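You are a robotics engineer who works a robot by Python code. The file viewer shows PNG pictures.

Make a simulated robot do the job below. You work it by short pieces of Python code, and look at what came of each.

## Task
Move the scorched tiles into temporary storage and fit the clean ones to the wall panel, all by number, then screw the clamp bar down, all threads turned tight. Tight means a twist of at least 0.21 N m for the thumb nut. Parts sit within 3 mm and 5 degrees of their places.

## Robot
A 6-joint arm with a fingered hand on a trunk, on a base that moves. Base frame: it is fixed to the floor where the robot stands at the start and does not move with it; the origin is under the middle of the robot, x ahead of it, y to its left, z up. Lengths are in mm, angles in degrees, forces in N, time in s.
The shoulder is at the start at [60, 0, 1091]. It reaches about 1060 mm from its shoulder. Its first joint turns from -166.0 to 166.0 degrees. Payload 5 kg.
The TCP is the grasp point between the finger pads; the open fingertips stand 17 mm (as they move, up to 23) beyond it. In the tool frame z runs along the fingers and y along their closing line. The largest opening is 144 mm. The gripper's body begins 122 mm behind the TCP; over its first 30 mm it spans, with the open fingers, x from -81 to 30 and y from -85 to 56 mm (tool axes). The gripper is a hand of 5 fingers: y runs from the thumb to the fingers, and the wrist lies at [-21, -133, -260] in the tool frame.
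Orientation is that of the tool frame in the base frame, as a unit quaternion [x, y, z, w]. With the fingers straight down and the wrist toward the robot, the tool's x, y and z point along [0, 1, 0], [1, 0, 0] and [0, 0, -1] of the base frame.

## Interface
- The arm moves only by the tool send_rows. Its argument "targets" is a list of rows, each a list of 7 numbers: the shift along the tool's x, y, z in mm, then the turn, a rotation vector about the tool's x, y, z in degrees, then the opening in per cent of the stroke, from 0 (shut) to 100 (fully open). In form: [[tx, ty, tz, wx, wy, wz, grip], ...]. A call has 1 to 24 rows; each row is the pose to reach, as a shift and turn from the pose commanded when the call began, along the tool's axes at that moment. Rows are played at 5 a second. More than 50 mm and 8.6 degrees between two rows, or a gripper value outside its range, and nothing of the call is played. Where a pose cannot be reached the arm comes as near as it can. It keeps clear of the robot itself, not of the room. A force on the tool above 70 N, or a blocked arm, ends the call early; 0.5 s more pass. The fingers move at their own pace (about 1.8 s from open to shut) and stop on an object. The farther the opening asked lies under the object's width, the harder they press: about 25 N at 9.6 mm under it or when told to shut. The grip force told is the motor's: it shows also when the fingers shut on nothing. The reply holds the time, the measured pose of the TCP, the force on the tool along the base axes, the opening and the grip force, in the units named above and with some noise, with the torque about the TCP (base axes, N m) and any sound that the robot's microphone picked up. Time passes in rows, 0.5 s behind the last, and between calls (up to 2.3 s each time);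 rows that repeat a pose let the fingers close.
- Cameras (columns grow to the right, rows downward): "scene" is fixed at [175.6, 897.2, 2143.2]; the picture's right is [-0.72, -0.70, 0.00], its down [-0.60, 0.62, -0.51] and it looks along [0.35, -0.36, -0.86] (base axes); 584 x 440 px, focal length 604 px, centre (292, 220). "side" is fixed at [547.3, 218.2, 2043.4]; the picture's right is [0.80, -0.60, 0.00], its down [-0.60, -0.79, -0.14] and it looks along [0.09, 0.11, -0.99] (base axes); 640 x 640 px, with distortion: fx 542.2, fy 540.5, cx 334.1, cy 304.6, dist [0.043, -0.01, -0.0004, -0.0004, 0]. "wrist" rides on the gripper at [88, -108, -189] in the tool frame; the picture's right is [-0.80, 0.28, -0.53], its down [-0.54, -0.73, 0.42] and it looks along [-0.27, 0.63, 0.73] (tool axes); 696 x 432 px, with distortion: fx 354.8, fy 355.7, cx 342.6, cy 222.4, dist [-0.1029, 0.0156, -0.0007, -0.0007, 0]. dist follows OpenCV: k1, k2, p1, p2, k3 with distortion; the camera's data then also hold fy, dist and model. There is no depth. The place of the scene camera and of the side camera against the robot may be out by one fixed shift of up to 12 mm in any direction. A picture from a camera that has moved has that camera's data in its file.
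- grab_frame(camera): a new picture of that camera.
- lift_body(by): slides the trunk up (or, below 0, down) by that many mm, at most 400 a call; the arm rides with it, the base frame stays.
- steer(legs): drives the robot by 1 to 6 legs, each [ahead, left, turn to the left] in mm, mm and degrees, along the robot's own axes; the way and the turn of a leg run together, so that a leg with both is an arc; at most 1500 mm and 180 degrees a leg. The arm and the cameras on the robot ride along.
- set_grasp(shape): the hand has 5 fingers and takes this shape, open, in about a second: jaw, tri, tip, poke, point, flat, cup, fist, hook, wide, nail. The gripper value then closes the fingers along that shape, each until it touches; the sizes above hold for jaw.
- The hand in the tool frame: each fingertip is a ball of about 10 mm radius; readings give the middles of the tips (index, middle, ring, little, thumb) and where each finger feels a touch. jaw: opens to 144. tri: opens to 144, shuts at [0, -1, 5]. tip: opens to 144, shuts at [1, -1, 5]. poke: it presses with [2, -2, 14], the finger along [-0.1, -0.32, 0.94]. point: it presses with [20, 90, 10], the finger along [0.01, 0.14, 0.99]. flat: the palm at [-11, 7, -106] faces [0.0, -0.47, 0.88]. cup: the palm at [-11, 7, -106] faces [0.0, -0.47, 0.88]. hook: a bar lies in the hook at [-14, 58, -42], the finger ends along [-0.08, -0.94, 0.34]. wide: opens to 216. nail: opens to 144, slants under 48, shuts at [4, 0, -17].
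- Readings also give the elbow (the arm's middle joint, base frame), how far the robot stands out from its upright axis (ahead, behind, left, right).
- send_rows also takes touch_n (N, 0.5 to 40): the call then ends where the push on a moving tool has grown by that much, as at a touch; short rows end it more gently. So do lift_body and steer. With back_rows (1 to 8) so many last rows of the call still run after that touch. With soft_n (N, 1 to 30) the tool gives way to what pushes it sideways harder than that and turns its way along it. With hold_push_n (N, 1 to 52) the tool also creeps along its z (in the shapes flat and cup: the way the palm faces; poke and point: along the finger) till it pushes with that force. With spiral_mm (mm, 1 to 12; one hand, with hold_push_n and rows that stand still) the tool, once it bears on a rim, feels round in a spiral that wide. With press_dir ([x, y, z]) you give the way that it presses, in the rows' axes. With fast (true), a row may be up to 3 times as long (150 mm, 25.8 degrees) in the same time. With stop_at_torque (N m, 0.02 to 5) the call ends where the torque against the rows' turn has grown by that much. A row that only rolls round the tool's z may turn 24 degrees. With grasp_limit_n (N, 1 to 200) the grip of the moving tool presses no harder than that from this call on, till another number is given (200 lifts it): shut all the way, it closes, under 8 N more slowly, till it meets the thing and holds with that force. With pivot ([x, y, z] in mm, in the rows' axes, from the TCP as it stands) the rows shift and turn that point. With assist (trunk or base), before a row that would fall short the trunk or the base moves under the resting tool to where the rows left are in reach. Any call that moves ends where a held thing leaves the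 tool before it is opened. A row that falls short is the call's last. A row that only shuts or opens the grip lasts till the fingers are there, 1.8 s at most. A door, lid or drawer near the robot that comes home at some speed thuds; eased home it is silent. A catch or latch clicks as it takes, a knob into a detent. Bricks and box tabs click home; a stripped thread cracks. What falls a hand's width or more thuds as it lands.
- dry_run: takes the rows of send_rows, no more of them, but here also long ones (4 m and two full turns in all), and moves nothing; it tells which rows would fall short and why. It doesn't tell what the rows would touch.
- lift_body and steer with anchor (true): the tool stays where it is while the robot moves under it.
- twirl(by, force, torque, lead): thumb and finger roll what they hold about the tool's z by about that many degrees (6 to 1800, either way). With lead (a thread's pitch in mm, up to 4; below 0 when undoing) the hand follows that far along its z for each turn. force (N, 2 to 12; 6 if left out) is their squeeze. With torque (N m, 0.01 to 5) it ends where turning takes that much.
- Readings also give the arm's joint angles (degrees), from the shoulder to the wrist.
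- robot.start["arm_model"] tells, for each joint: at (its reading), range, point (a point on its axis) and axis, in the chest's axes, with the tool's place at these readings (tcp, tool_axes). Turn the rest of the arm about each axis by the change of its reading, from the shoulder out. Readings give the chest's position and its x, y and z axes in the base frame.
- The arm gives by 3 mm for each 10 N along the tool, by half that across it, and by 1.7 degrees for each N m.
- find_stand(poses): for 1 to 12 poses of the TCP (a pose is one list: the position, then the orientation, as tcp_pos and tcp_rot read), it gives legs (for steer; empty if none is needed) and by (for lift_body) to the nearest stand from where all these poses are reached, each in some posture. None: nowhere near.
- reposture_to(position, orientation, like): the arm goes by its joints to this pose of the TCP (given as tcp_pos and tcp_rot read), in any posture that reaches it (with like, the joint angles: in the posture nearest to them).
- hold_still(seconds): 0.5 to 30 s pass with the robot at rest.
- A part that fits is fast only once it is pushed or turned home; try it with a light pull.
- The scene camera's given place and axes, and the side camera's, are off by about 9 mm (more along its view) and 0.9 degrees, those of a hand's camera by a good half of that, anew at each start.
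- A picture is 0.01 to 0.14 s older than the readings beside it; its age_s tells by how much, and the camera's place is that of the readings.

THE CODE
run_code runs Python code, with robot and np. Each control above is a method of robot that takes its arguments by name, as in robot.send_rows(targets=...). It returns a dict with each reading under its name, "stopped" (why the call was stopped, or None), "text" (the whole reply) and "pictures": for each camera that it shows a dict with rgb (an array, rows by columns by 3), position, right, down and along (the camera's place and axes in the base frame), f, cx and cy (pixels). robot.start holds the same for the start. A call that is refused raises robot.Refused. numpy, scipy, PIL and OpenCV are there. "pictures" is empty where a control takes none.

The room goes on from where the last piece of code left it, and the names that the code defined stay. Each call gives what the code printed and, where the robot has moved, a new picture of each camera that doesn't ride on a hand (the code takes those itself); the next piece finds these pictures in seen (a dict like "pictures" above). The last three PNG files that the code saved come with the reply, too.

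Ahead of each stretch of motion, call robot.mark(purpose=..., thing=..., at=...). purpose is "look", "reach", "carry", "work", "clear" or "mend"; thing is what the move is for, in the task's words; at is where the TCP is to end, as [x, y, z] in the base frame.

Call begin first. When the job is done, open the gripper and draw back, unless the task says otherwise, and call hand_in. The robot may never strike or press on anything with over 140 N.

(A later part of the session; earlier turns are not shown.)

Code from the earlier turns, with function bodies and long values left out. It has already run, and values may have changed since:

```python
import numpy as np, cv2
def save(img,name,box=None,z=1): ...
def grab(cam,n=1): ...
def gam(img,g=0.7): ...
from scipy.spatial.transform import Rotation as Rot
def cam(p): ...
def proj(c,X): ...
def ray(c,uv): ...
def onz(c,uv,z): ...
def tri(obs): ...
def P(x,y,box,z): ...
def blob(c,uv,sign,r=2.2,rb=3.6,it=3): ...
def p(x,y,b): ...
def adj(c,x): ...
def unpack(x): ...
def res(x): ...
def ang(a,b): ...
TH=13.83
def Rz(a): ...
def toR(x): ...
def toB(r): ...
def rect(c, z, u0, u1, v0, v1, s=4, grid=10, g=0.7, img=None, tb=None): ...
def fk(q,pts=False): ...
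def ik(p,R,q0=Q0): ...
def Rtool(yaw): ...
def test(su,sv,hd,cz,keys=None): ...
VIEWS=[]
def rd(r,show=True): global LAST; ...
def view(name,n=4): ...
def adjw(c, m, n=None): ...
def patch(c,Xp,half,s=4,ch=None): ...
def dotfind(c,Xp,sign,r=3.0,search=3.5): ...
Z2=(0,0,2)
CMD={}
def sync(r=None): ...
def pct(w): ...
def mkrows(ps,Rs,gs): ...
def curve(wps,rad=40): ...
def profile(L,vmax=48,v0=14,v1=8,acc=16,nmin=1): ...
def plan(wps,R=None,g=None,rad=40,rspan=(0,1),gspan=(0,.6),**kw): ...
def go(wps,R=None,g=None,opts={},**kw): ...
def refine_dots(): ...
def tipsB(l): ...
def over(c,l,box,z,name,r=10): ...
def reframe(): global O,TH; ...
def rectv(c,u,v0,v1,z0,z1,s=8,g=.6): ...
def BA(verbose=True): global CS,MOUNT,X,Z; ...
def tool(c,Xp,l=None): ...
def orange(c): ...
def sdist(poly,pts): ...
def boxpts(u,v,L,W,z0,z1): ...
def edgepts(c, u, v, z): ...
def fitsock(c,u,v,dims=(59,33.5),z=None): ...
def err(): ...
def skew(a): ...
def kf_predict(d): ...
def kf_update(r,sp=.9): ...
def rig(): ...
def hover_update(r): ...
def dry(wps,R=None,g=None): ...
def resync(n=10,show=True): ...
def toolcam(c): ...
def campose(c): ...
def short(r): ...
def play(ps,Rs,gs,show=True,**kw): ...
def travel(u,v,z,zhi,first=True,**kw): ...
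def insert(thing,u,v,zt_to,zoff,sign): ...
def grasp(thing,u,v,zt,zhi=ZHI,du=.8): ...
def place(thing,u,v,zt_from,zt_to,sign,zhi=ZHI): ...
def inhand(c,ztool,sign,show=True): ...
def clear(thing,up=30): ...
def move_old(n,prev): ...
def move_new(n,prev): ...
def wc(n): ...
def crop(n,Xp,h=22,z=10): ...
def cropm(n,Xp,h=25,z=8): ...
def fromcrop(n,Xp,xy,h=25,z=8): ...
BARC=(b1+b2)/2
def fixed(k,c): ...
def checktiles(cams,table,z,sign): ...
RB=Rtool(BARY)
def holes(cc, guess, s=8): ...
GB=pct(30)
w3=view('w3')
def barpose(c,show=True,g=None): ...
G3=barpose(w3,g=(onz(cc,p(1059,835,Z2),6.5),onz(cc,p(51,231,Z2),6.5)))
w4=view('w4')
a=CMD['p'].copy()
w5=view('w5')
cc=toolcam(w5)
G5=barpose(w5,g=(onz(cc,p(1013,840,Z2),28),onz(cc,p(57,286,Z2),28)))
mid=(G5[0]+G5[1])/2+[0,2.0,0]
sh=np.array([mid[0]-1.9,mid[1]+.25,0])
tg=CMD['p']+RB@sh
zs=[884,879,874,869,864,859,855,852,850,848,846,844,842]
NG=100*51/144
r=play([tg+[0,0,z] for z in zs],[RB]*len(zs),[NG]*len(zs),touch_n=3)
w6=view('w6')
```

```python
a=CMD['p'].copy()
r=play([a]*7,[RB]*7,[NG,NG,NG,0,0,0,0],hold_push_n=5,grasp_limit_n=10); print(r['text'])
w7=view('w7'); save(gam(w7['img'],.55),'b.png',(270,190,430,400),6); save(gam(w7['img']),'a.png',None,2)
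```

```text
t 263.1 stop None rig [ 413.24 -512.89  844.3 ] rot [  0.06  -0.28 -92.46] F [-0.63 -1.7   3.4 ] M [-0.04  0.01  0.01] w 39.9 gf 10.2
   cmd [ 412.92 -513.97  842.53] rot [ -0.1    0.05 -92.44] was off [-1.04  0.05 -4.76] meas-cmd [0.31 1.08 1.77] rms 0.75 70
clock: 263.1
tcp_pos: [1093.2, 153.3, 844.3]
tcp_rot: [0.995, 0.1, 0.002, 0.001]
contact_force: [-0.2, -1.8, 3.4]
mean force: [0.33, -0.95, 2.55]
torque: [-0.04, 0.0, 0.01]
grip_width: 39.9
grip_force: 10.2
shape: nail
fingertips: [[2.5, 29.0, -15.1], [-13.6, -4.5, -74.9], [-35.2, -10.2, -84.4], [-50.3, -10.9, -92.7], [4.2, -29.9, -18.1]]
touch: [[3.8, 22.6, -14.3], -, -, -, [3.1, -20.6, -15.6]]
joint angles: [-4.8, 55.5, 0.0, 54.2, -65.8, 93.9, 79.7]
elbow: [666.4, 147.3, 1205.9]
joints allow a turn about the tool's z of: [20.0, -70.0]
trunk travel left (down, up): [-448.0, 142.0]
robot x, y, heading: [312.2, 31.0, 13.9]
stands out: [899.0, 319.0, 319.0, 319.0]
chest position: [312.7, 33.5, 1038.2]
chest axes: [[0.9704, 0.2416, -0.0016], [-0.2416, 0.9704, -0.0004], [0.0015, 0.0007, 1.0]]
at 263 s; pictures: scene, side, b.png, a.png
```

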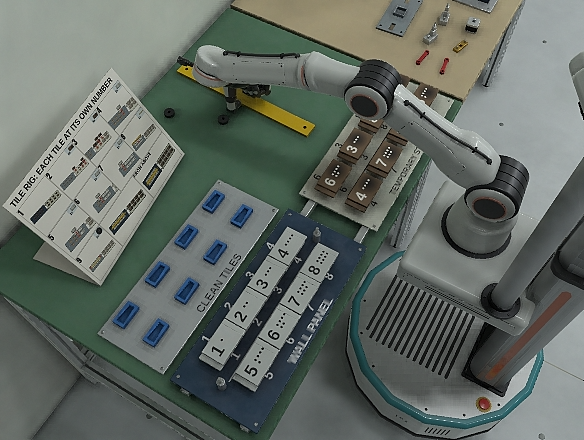

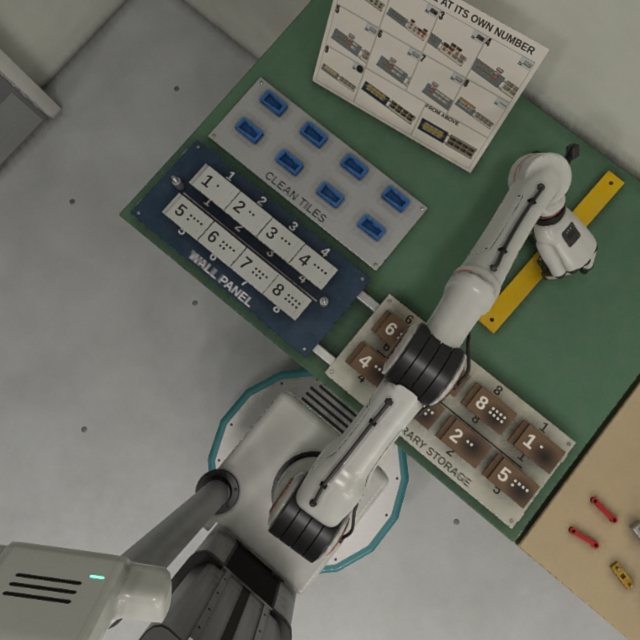

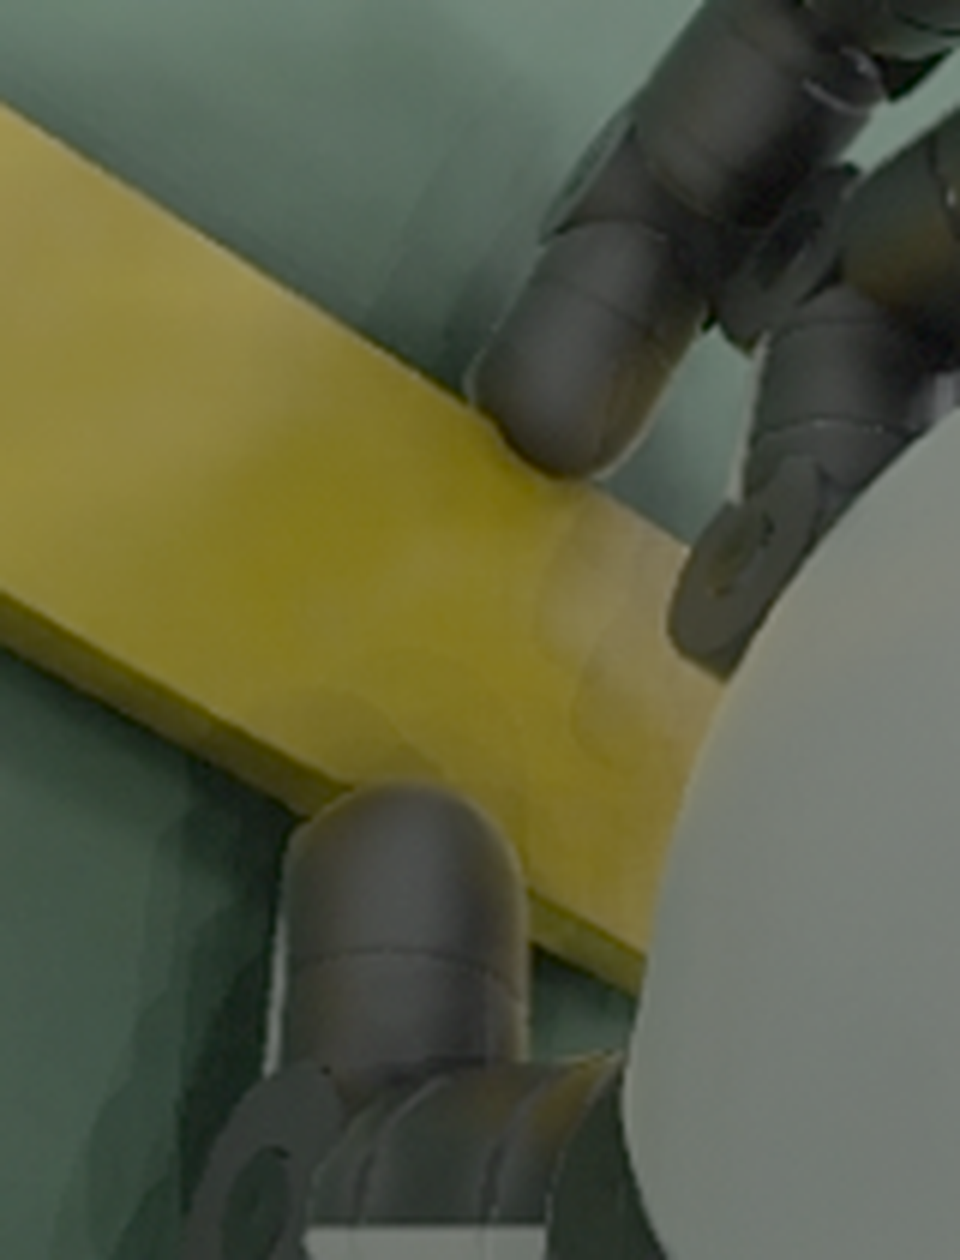

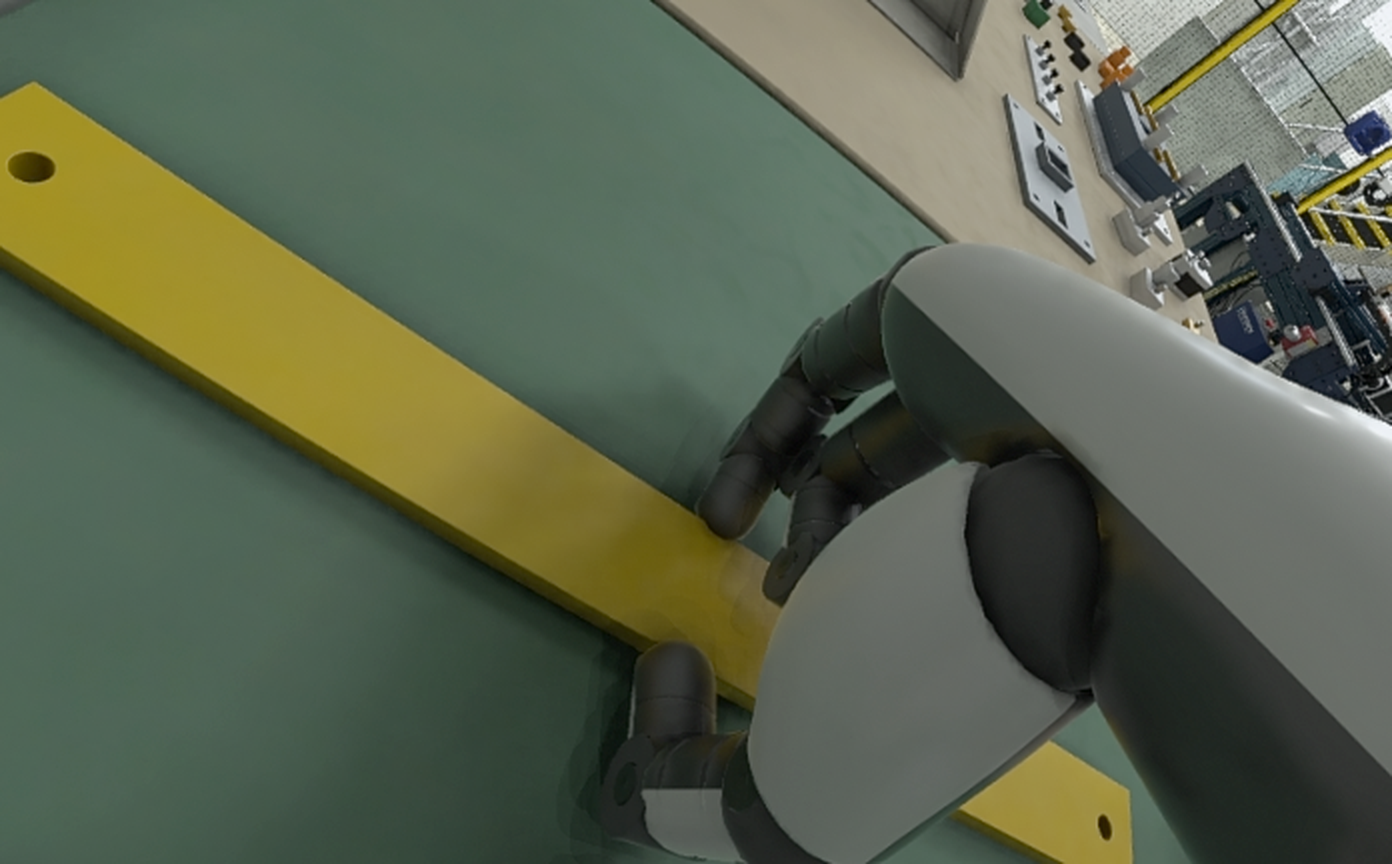

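```python
cc=toolcam(w7); G7=barpose(w7,g=(onz(cc,p(1105,828,Z2),-16),onz(cc,p(32,167,Z2),-16)))
robot.mark(purpose='carry',thing='clamp bar',at=toB([5,0,905]).tolist())
a=CMD['p'].copy()
r=play([a+[0,0,z] for z in(3,6,9,12)],[RB]*4,[0]*4); print(r['text'])
w8=view('w8'); save(gam(w8['img']),'a.png',None,2); save(gam(w8['img'],.55),'b.png',(270,190,430,400),6)
G8=barpose(w8,g=G7)
```

```text
holes in tool [-202.51   -1.11  -16.76] [207.49  -2.2  -16.76] yaw -0.15 d 10.4 9.9
t 264.9 stop stopped in row 4: the held thing left the tool; the commanded pose is now the measured one rig [ 414.62 -513.96  856.3 ] rot [  0.08  -0.1  -92.46] F [ 0.   -1.24  0.4 ] M [-0.02  0.    0.  ] w 18.7 gf 0.1
   cmd [ 414.23 -514.24  855.86] rot [  0.16  -0.11 -92.35] was off [ 1.31 -0.27  1.34] meas-cmd [0.39 0.29 0.44] rms 2.19 65
clock: 264.9
tcp_pos: [1094.8, 152.6, 856.3]
tcp_rot: [0.995, 0.1, 0.001, 0.0]
contact_force: [0.3, -1.2, 0.4]
torque: [-0.02, 0.0, 0.0]
grip_width: 18.7
grip_force: 0.1
shape: nail
fingertips: [[3.6, 19.0, -16.1], [-12.2, -6.6, -67.6], [-35.4, -10.3, -79.0], [-51.1, -12.1, -88.0], [3.6, -20.9, -17.9]]
joint angles: [-4.8, 54.8, 0.0, 53.5, -66.1, 95.3, 78.2]
elbow: [663.6, 148.2, 1213.1]
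joints allow a turn about the tool's z of: [20.0, -70.0]
trunk travel left (down, up): [-448.0, 142.0]
robot x, y, heading: [312.2, 31.0, 13.9]
stands out: [899.0, 319.0, 319.0, 319.0]
chest position: [312.9, 33.7, 1038.2]
chest axes: [[0.9704, 0.2417, -0.0018], [-0.2417, 0.9704, -0.0005], [0.0016, 0.0009, 1.0]]
stopped in row 4: the held thing left the tool; the commanded pose is now the measured one
   holes in tool [-208.75  -10.18  -13.06] [201.24  -7.77 -13.06] yaw 0.34 d 0.1 9.5
at 265 s; pictures: scene, side, a.png, b.png
```

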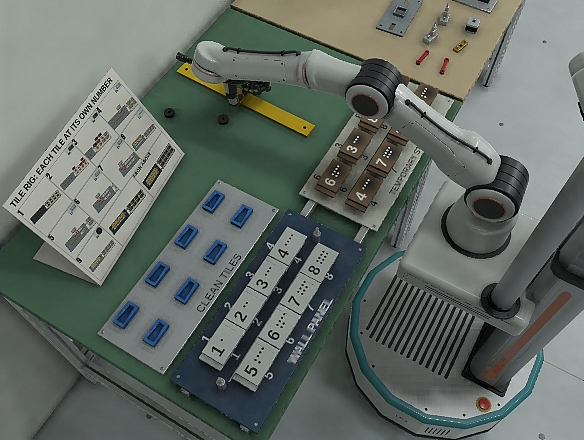

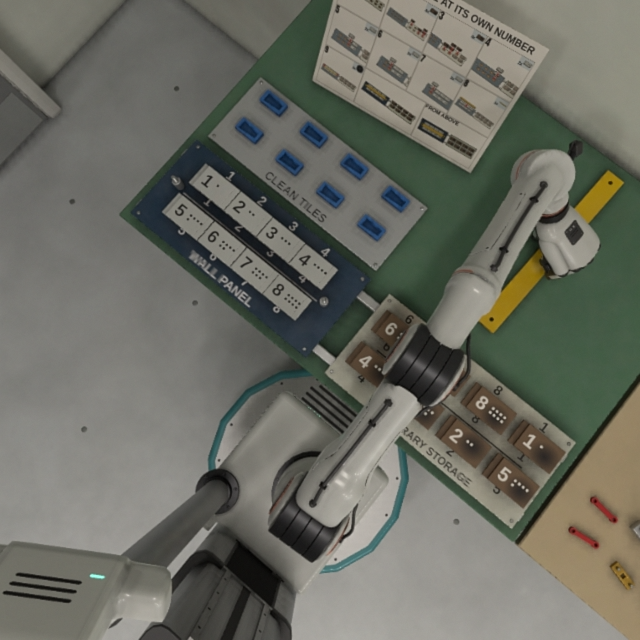

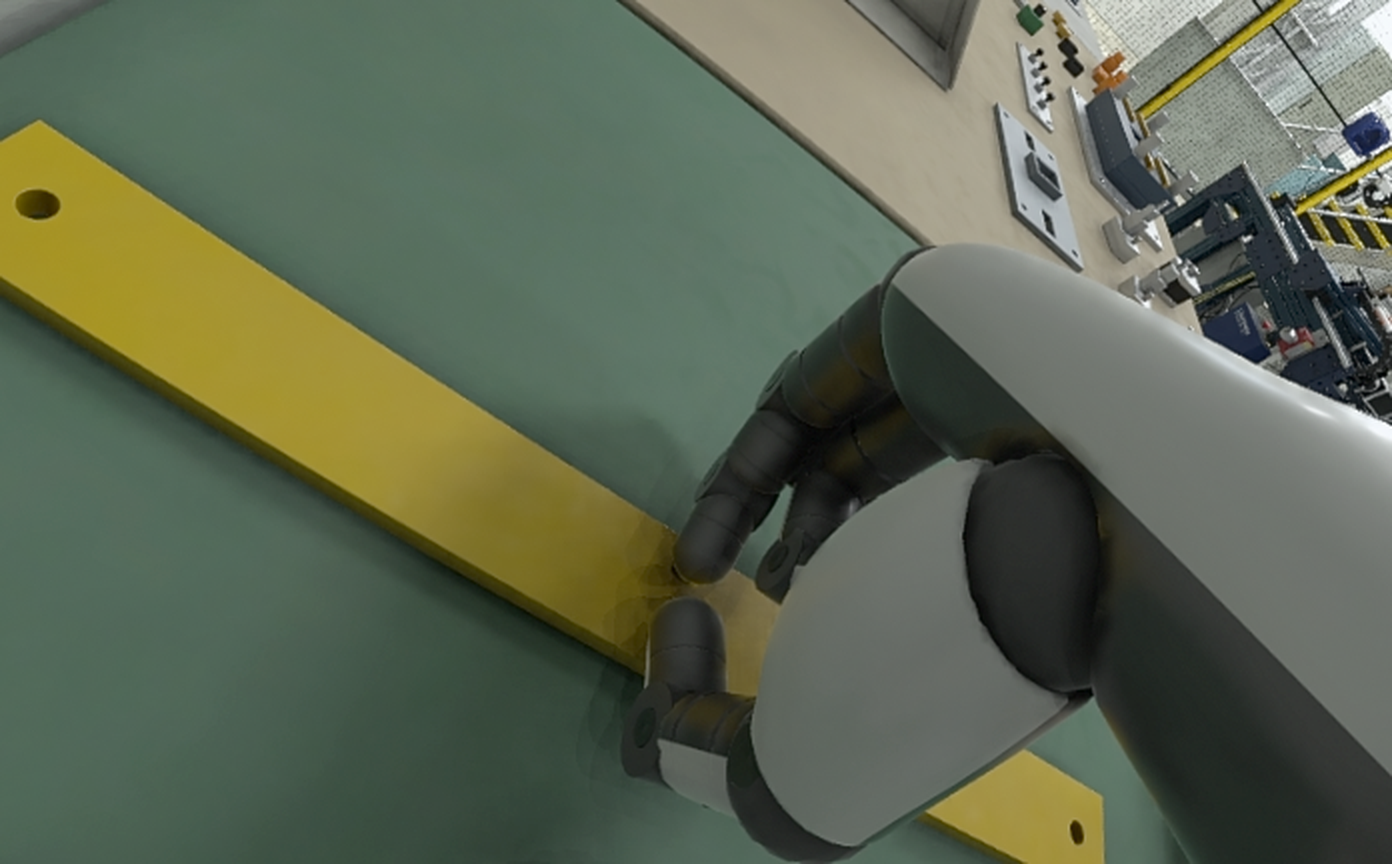

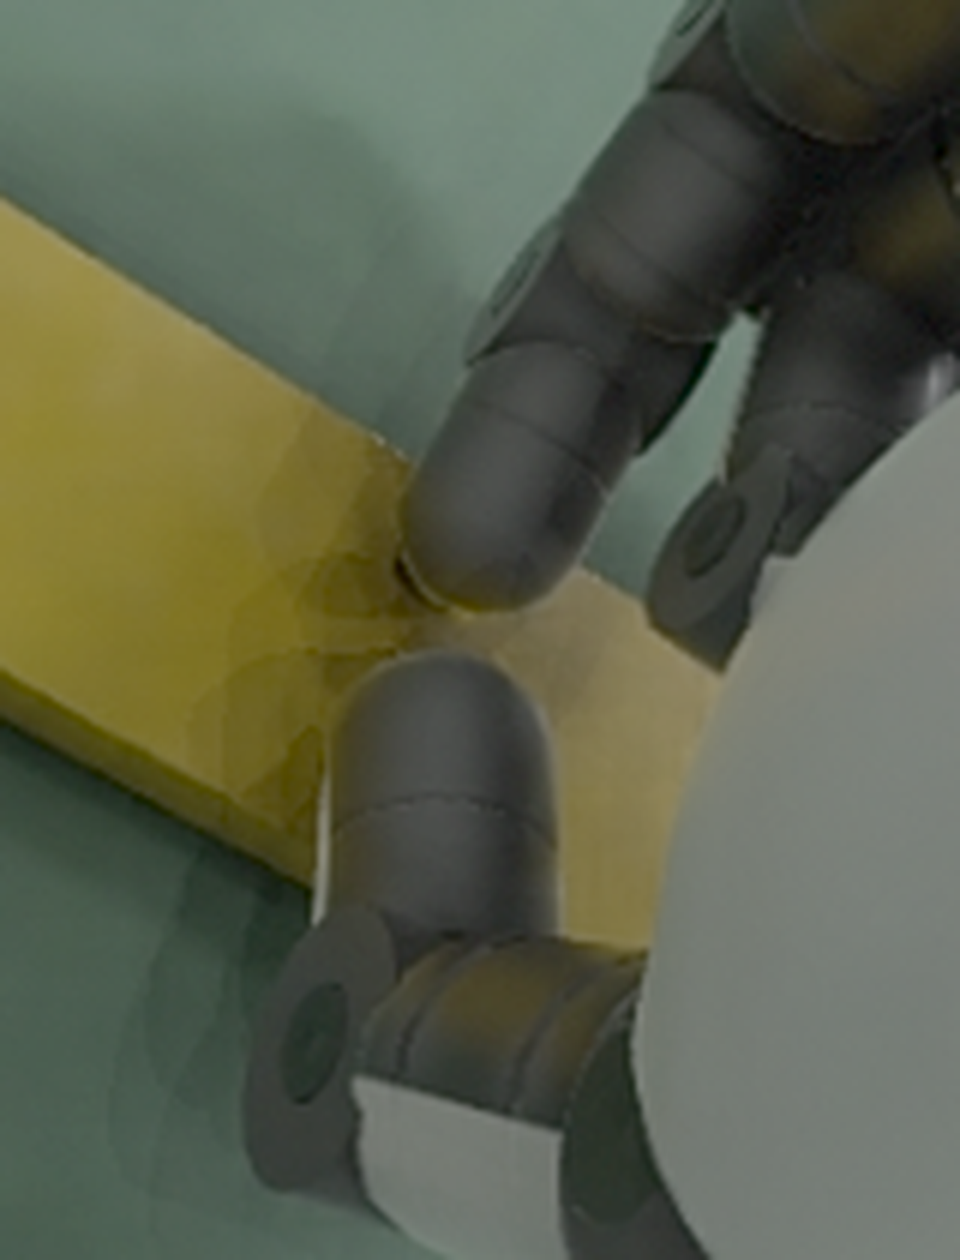

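```python
robot.mark(purpose='mend',thing='clamp bar',at=toB([BARC[0],BARC[1],862]).tolist())
a=CMD['p'].copy(); CMD['g']=15.
play([a+[0,0,10],a+[0,0,22],a+[0,0,30]],[RB]*3,[25,35,45])
r=rd(robot.set_grasp(shape='tri')); CMD['g']=100
w9=view('w9'); cc=toolcam(w9); zt=LAST['tcp_pos'][2]-861
G9=barpose(w9,g=(np.array([-203,-2,zt]),np.array([207,-2,zt])))
mid=(G9[0]+G9[1])/2+[0,2.0,0]; sh=np.array([mid[0],mid[1]+.5,0]); print(sh)
RB2=RB@Rot.from_euler('x',-1.5,degrees=True).as_matrix(); print('thumb z vs fingers',(RB2@[0,-40,0])[2],(RB2@[0,40,0])[2])
tg=CMD['p']+RB@sh; tg[2]=0; zs=[885,884,883,882,878,873,869,866,863]
r=play([tg+[0,0,z] for z in zs],[RB2]*len(zs),[80,60,pct(54)]+[pct(54)]*6,touch_n=4,grasp_limit_n=200); print(r['text'])
```

```text
t 266.5 stop None rig [ 414.57 -513.74  885.5 ] rot [  0.08  -0.1  -92.35] F [ 0.24  0.56 -0.8 ] M [-0.    0.06  0.  ] w 56.2 gf 0.1
      meas-cmd [ 0.34  0.51 -0.36]
t 267.5 stop None rig [ 414.55 -513.83  885.2 ] rot [  0.08  -0.1  -92.35] F [0.14 0.58 0.6 ] M [ 0.   -0.04 -0.01] w 133.8 gf 0.1
   holes in tool [-202.35   -2.84   24.74] [207.65  -3.18  24.74] yaw -0.05 d 10.3 10.0
[ 2.65 -0.51  0.  ]
thumb z vs fingers -1.0470779323149262 1.0470779323149262
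t 270.7 stop stopped in row 9: the force on the tool changed by as much as was asked; the commanded pose now lies on the row's line, as far along as the tool got rig [ 416.71 -512.62  868.4 ] rot [ -1.13  -1.05 -92.46] F [0.75 1.36 0.6 ] M [ 0.01 -0.02  0.01] w 48.7 gf 7.2
   cmd [ 416.44 -513.85  868.33] rot [ -1.26  -1.21 -92.46] was off [-0.47 -0.    5.33] meas-cmd [0.26 1.23 0.07] rms 0.46 65
clock: 270.7
tcp_pos: [1096.5, 154.4, 868.4]
tcp_rot: [0.995, 0.1, 0.001, 0.012]
contact_force: [0.4, 1.5, 0.6]
torque: [0.02, -0.02, 0.01]
grip_width: 48.7
grip_force: 7.2
shape: tri
fingertips: [[12.3, 31.7, 5.6], [-12.0, 31.6, 3.8], [-35.3, -10.2, -83.9], [-50.0, -10.6, -92.4], [1.1, -29.0, 3.3]]
touch: [[11.0, 23.6, 8.9], [-11.7, 22.8, 9.1], -, -, [1.0, -20.3, 7.4]]
joint angles: [-5.5, 55.7, 0.0, 50.8, -68.6, 98.3, 76.5]
elbow: [665.6, 151.0, 1208.3]
joints allow a turn about the tool's z of: [10.0, -80.0]
trunk travel left (down, up): [-448.0, 142.0]
robot x, y, heading: [312.2, 31.0, 13.9]
stands out: [904.0, 319.0, 319.0, 319.0]
chest position: [312.9, 33.8, 1038.2]
chest axes: [[0.9703, 0.2418, -0.0018], [-0.2418, 0.9703, -0.0006], [0.0016, 0.001, 1.0]]
stopped in row 9: the force on the tool changed by as much as was asked; the commanded pose now lies on the row's line, as far along as the tool got
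at 271 s; pictures: scene, side
```

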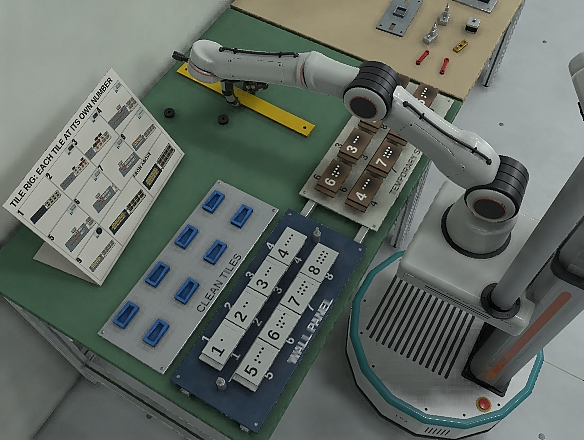

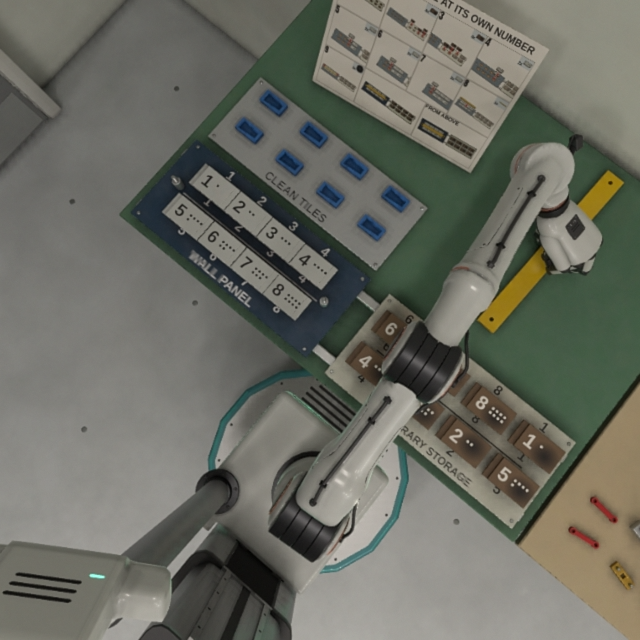

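```python
a=CMD['p'].copy()
r=play([a]*2,[RB2]*2,[pct(60)]*2); print(r['fingertips'],r.get('touch'))
r=play([a]*9,[RB2]*9,[pct(60)]*9,hold_push_n=15); print(r['text'])
wa=view('wa'); save(gam(wa['img'],.55),'b.png',(270,190,430,400),6)
```

```text
t 271.6 stop None rig [ 416.39 -513.06  868.4 ] rot [ -1.13  -1.05 -92.46] F [0.82 0.   0.2 ] M [ 0.03 -0.01  0.03] w 61.9 gf 0.0
      meas-cmd [-0.05  0.8   0.07]
[[12.3, 40.5, 6.1], [-11.4, 41.4, 5.4], [-35.8, -10.1, -79.5], [-50.5, -12.6, -87.4], [-0.4, -43.2, 4.4]] [None, None, None, None, [4.4, -47.8, 17.6]]
t 273.6 stop None rig [ 419.15 -511.89  868.4 ] rot [ -0.17  -0.62 -92.23] F [-3.4   0.43 14.9 ] M [ 0.73 -0.01  0.19] w 60.4 gf 0.0
   cmd [ 417.36 -514.31  858.41] rot [ -1.3   -1.12 -92.42] was off [ 0.92 -0.45 -9.92] meas-cmd [1.79 2.42 9.99] rms 0.52 65
clock: 273.6
tcp_pos: [1098.7, 155.7, 868.4]
tcp_rot: [0.995, 0.102, 0.003, 0.004]
contact_force: [-3.4, -0.4, 14.9]
mean force: [-2.07, 0.2, 13.36]
torque: [0.71, 0.17, 0.19]
grip_width: 60.4
grip_force: 0.0
shape: tri
fingertips: [[12.1, 39.9, 5.5], [-12.6, 39.2, 5.8], [-35.8, -10.1, -79.5], [-50.5, -12.6, -87.4], [-0.8, -41.0, 3.3]]
touch: [-, -, -, -, [4.8, -45.8, 16.6]]
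joint angles: [-5.0, 55.4, 0.0, 51.3, -67.1, 96.8, 76.6]
elbow: [661.7, 149.7, 1208.5]
joints allow a turn about the tool's z of: [10.0, -70.0]
trunk travel left (down, up): [-448.0, 142.0]
robot x, y, heading: [312.2, 31.0, 13.9]
stands out: [902.0, 319.0, 319.0, 319.0]
chest position: [311.1, 33.7, 1038.7]
chest axes: [[0.9704, 0.2417, -0.0006], [-0.2417, 0.9704, -0.0005], [0.0004, 0.0007, 1.0]]
at 274 s; pictures: scene, side, b.png
```

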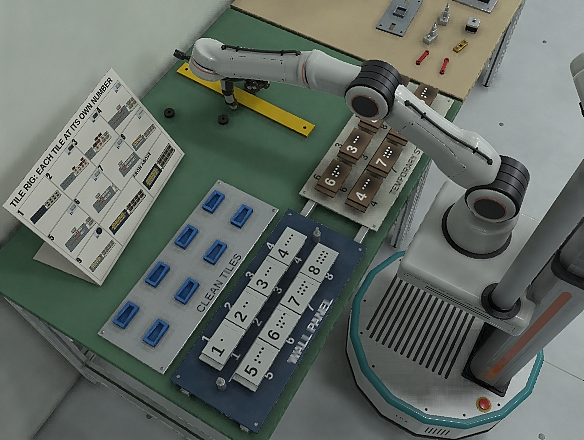

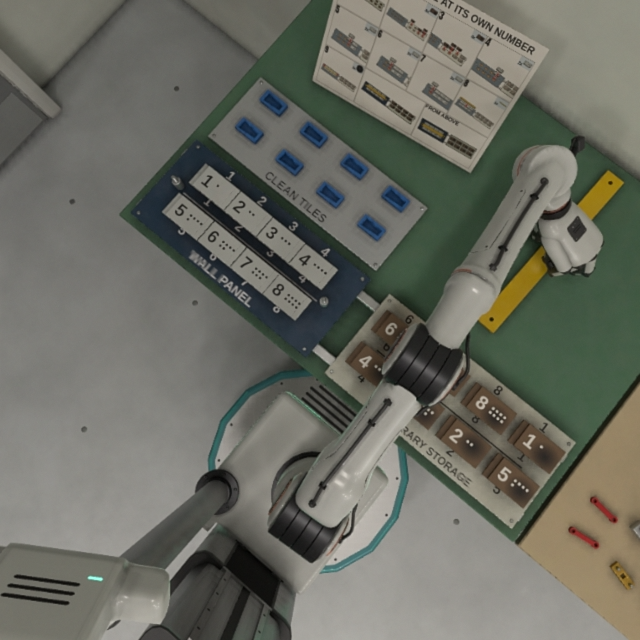

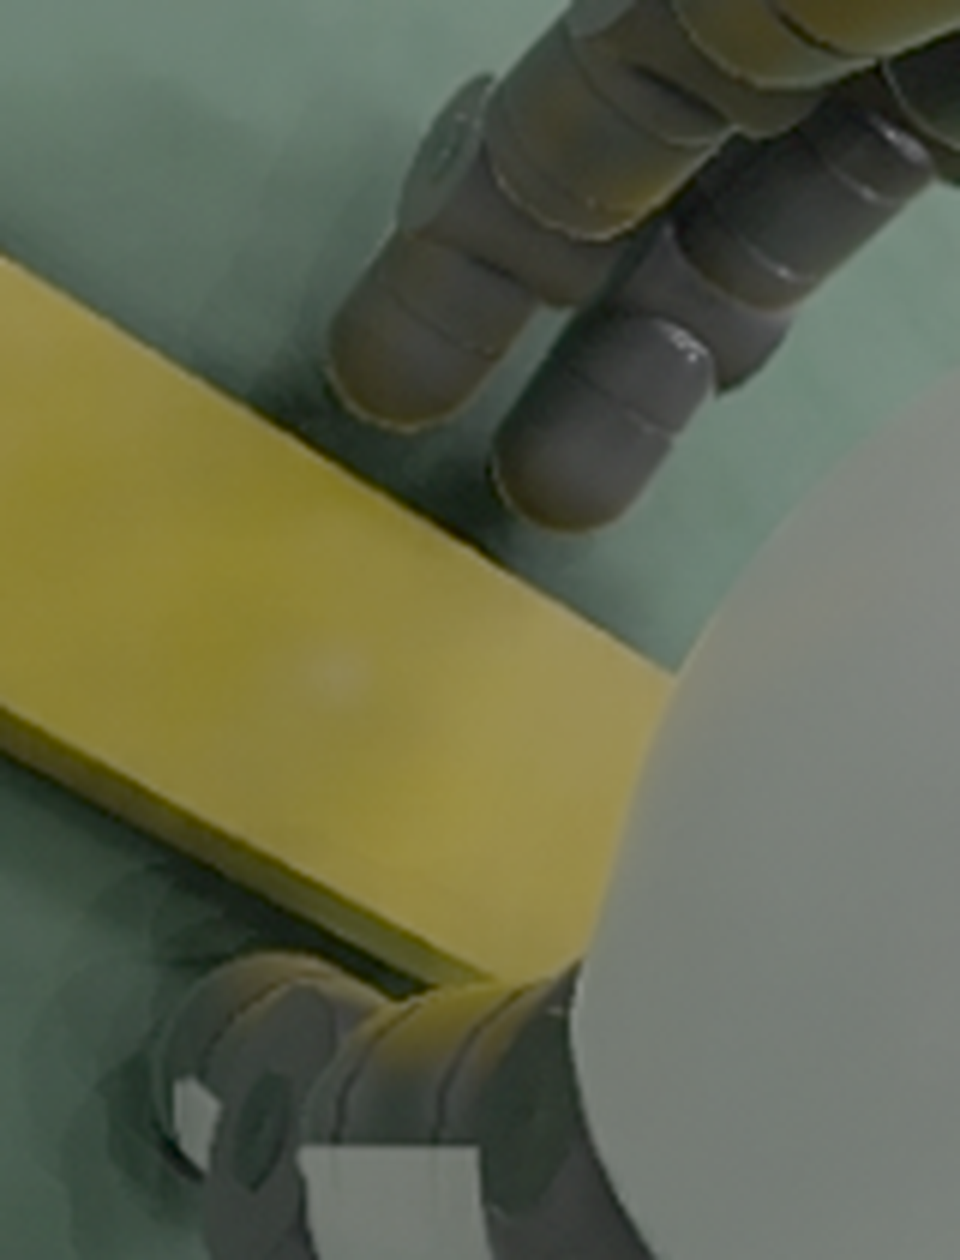

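```python
RB3=RB@Rot.from_euler('x',1.5,degrees=True).as_matrix()
a=CMD['p']+[0,0,3]
r=play([a]*7,[RB3]*7,[pct(54)]*7,hold_push_n=10); print(r['fingertips'],r.get('touch'),r.get('mean force'))
a=CMD['p'].copy()
r=play([a]*5,[RB3]*5,[0]*5,grasp_limit_n=16); print(r['text'])
wb=view('wb'); save(gam(wb['img'],.55),'b.png',(270,190,430,400),6)
G=barpose(wb,g=G3)
```

```text
t 275.3 stop None rig [ 419.11 -512.08  868.3 ] rot [  1.04   0.33 -92.69] F [-1.34  1.67 10.6 ] M [-0.35 -0.05  0.  ] w 54.3 gf 0.0
   cmd [ 417.52 -513.79  861.29] rot [  1.35   1.17 -92.48] was off [ 0.15  0.51 -0.12] meas-cmd [1.59 1.71 7.01] rms 0.57 70
[[12.2, 35.6, 5.6], [-11.9, 38.2, 4.6], [-35.8, -10.1, -79.5], [-52.6, -12.5, -87.6], [-0.4, -37.7, 4.5]] [[16.2, 37.1, 17.0], [-17.5, 35.3, 16.9], None, None, None] [-0.56, 0.42, 9.39]
t 276.8 stop None rig [ 417.88 -516.62  866.9 ] rot [  0.84   0.17 -92.8 ] F [-0.53 -5.02 10.3 ] M [-0.34 -0.11 -0.04] w 40.9 gf 15.7
      meas-cmd [ 0.36 -2.83  5.61]
clock: 276.8
tcp_pos: [1098.6, 150.8, 866.9]
tcp_rot: [0.995, 0.097, 0.003, -0.006]
contact_force: [0.7, -5.0, 10.3]
mean force: [-0.23, -4.23, 10.95]
torque: [-0.3, -0.19, -0.04]
grip_width: 40.9
grip_force: 15.7
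shape: tri
fingertips: [[13.6, 27.9, 6.1], [-12.3, 29.1, 4.8], [-35.3, -9.8, -80.4], [-51.5, -11.6, -88.5], [0.0, -32.3, 4.5]]
touch: [[10.4, 28.1, 15.5], [-13.4, 21.7, 10.0], -, -, [-0.2, -24.4, 8.2]]
joint angles: [-4.4, 55.2, 0.0, 51.3, -66.0, 96.6, 76.6]
elbow: [666.6, 144.6, 1210.3]
joints allow a turn about the tool's z of: [10.0, -70.0]
trunk travel left (down, up): [-448.0, 142.0]
robot x, y, heading: [312.2, 31.0, 13.9]
stands out: [903.0, 319.0, 319.0, 319.0]
chest position: [312.3, 33.7, 1038.6]
chest axes: [[0.9704, 0.2416, -0.0012], [-0.2416, 0.9704, -0.0002], [0.0011, 0.0005, 1.0]]
   holes in tool [-208.64   -2.47    5.83] [201.34  -6.36   5.83] yaw -0.54 d 10.4 9.9
at 277 s; pictures: scene, side, b.png
```

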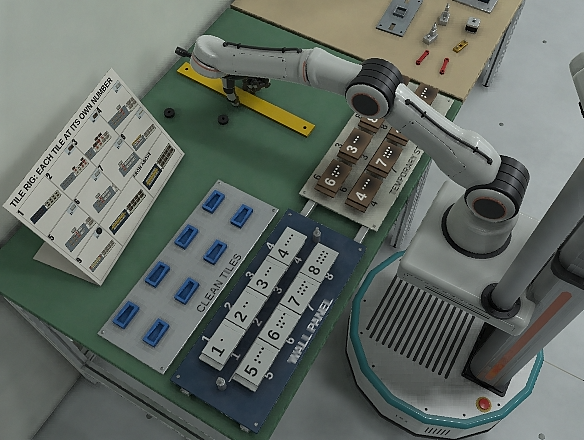

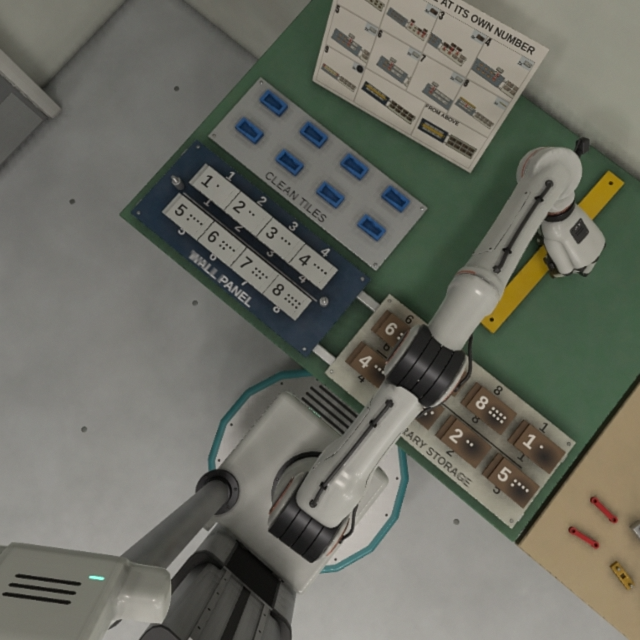

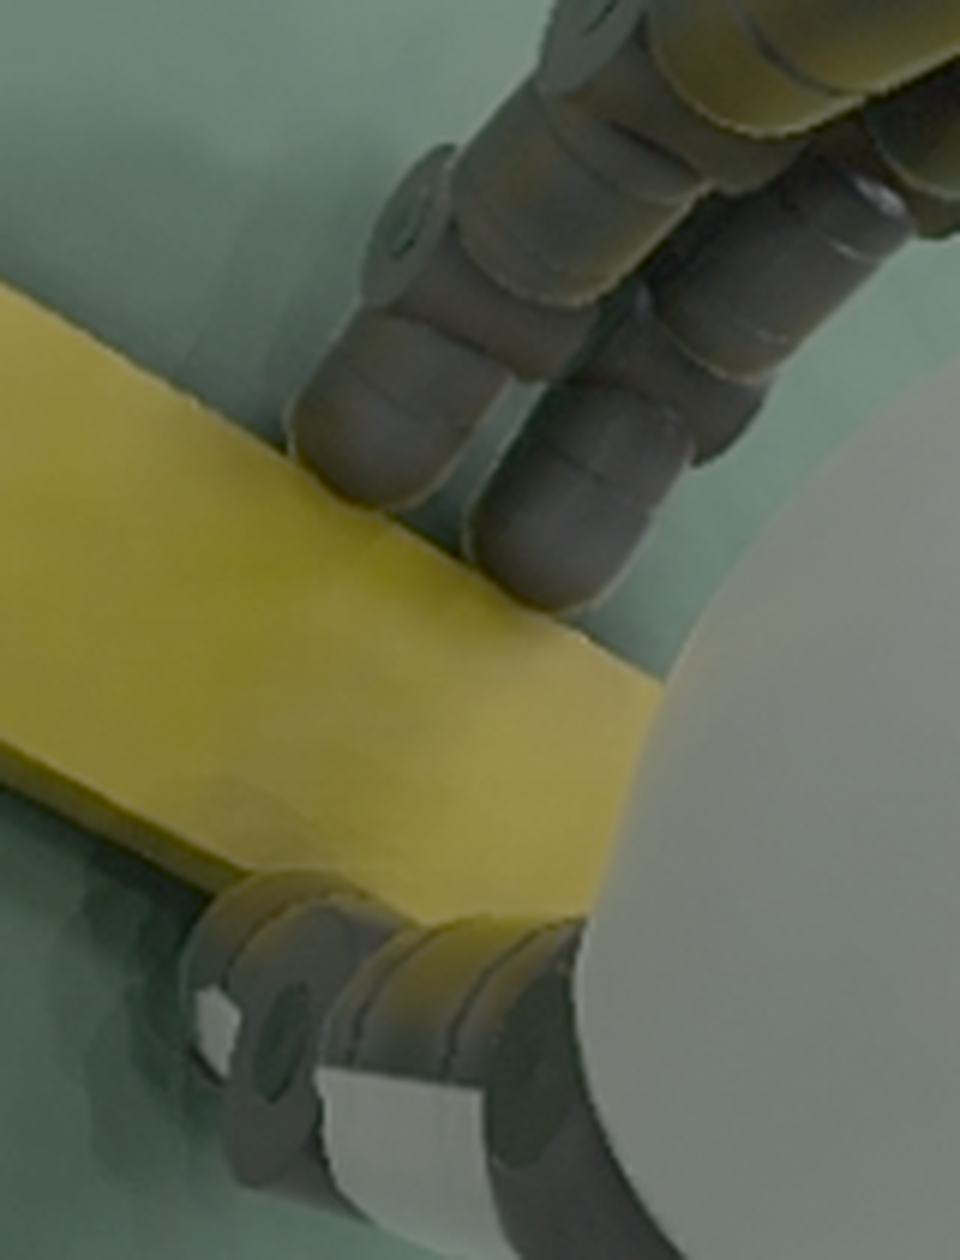

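```python
base=CMD['p'].copy()+Rz(TH)@np.array([0,-2,0])
for z in(866.5,868.5,870,871.5,873,875):
    a=base.copy(); a[2]=z
    r=play([a]*3,[RB3]*3,[0]*3,show=False)
    c=view('x',1); VIEWS.pop()
    print(z,'z',r['tcp_pos'][2],'F',r.get('mean force'),'w',r['grip_width'],r['grip_force'],[r['fingertips'][i] for i in(0,1,4)],r.get('touch'),r['stopped'])
    try: G=barpose(c,g=G)
    except Exception as e: print(e)
    if r['stopped'] or r['grip_width']<38.5: break
save(gam(c['img'],.55),'b.png',(270,190,430,400),6)
```

```text
866.5 z 867.5 F [1.92, -1.51, 2.31] w 37.2 15.6 [[12.2, 27.2, 5.7], [-11.9, 26.8, 4.3], [1.0, -31.1, 3.7]] [[11.8, 19.6, 7.5], [-12.4, 19.6, 8.3], None, None, [0.6, -24.0, 9.6]] None
   holes in tool [-207.7    -3.68    7.16] [202.3   -5.26   7.16] yaw -0.22 d 10.5 10.0
at 278 s; pictures: scene, side, b.png
```

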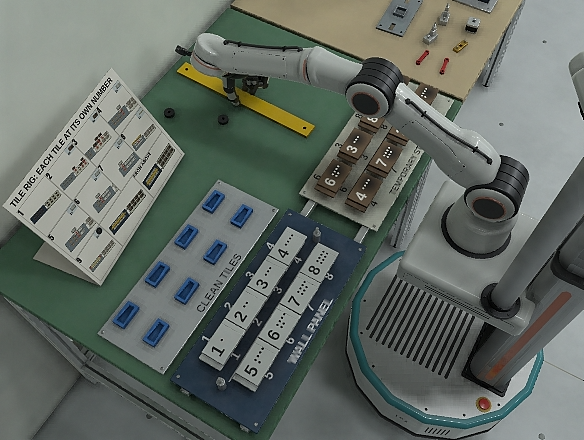

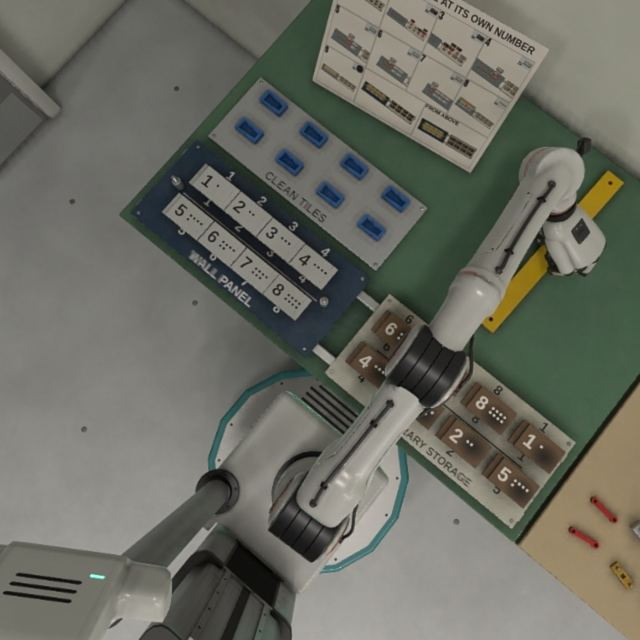

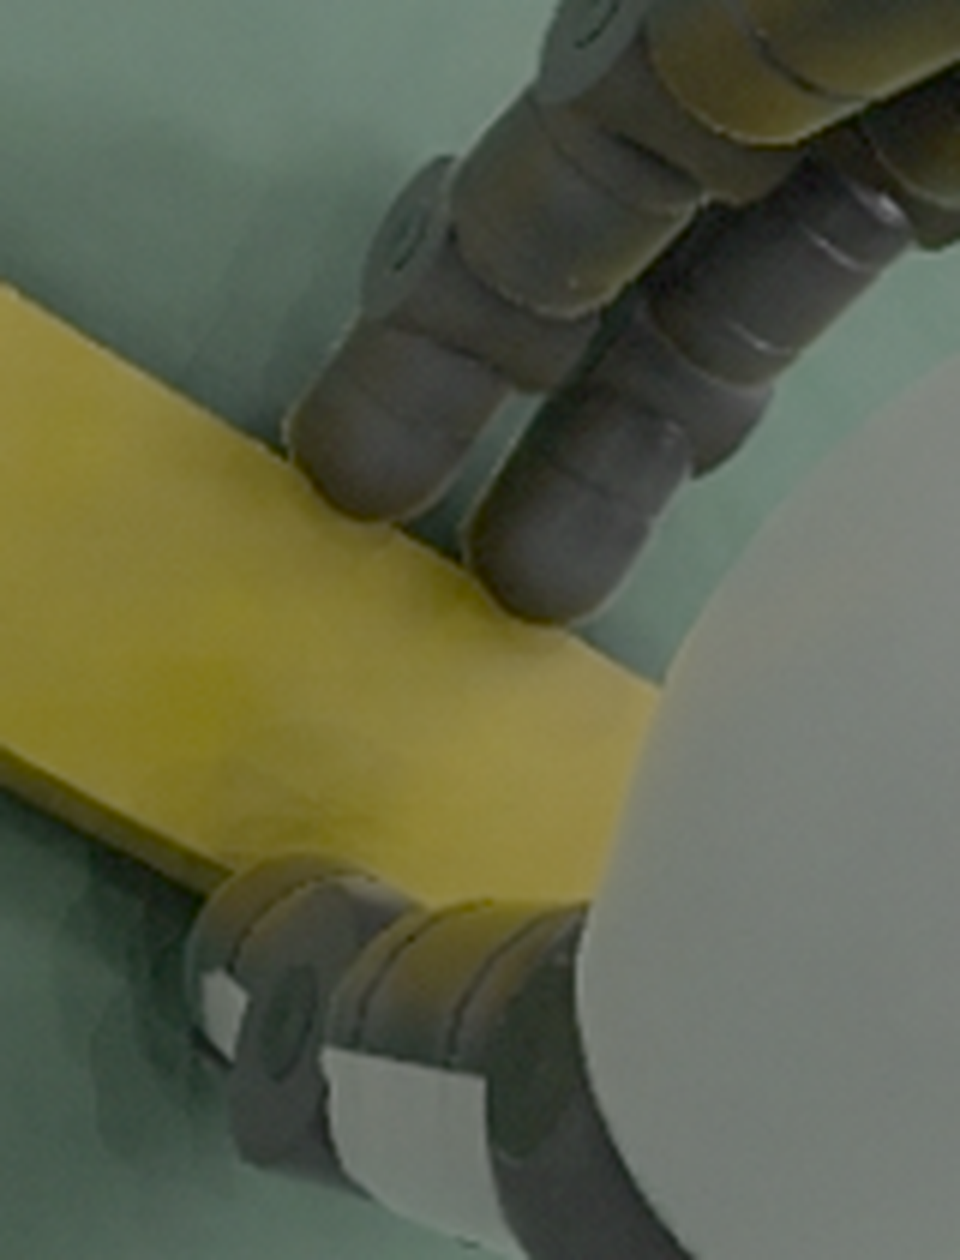

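```python
print(LAST['torque'],LAST['contact_force'])
VW={c['name']:c for c in VIEWS}
save(np.vstack([rect(c,850.5,150,330,-870,-770,5,g=.6).transpose(1,0,2)[:,::-1] if False else rect(c,850.5,200,240,-880,-760,10,g=.6) for c in (wc('w0'),wc('v6'),wc('w2'),CS['si'])]),'a.png')
save(np.hstack([rect(c,850.5,600,740,-720,-640,5,g=.6) for c in (wc('w0'),wc('v6'),wc('w2'),wc('w7'))]),'b.png')
for n in('w0','v6','w2'): print(n,toR(wc(n)['C']))
print(toR(CS['si']['C']),toR(CS['sc']['C']))
```

```text
[0.09, 0.01, -0.03] [2.6, -1.5, 2.3]
w0 [-281.08 -497.65 1341.82]
v6 [ -51.66 -636.47 1121.64]
w2 [ 507.11 -419.69 1082.03]
[-106.75 -322.84 2029.42] [-305.85  436.71 2153.27]
at 278 s; pictures: a.png, b.png
```

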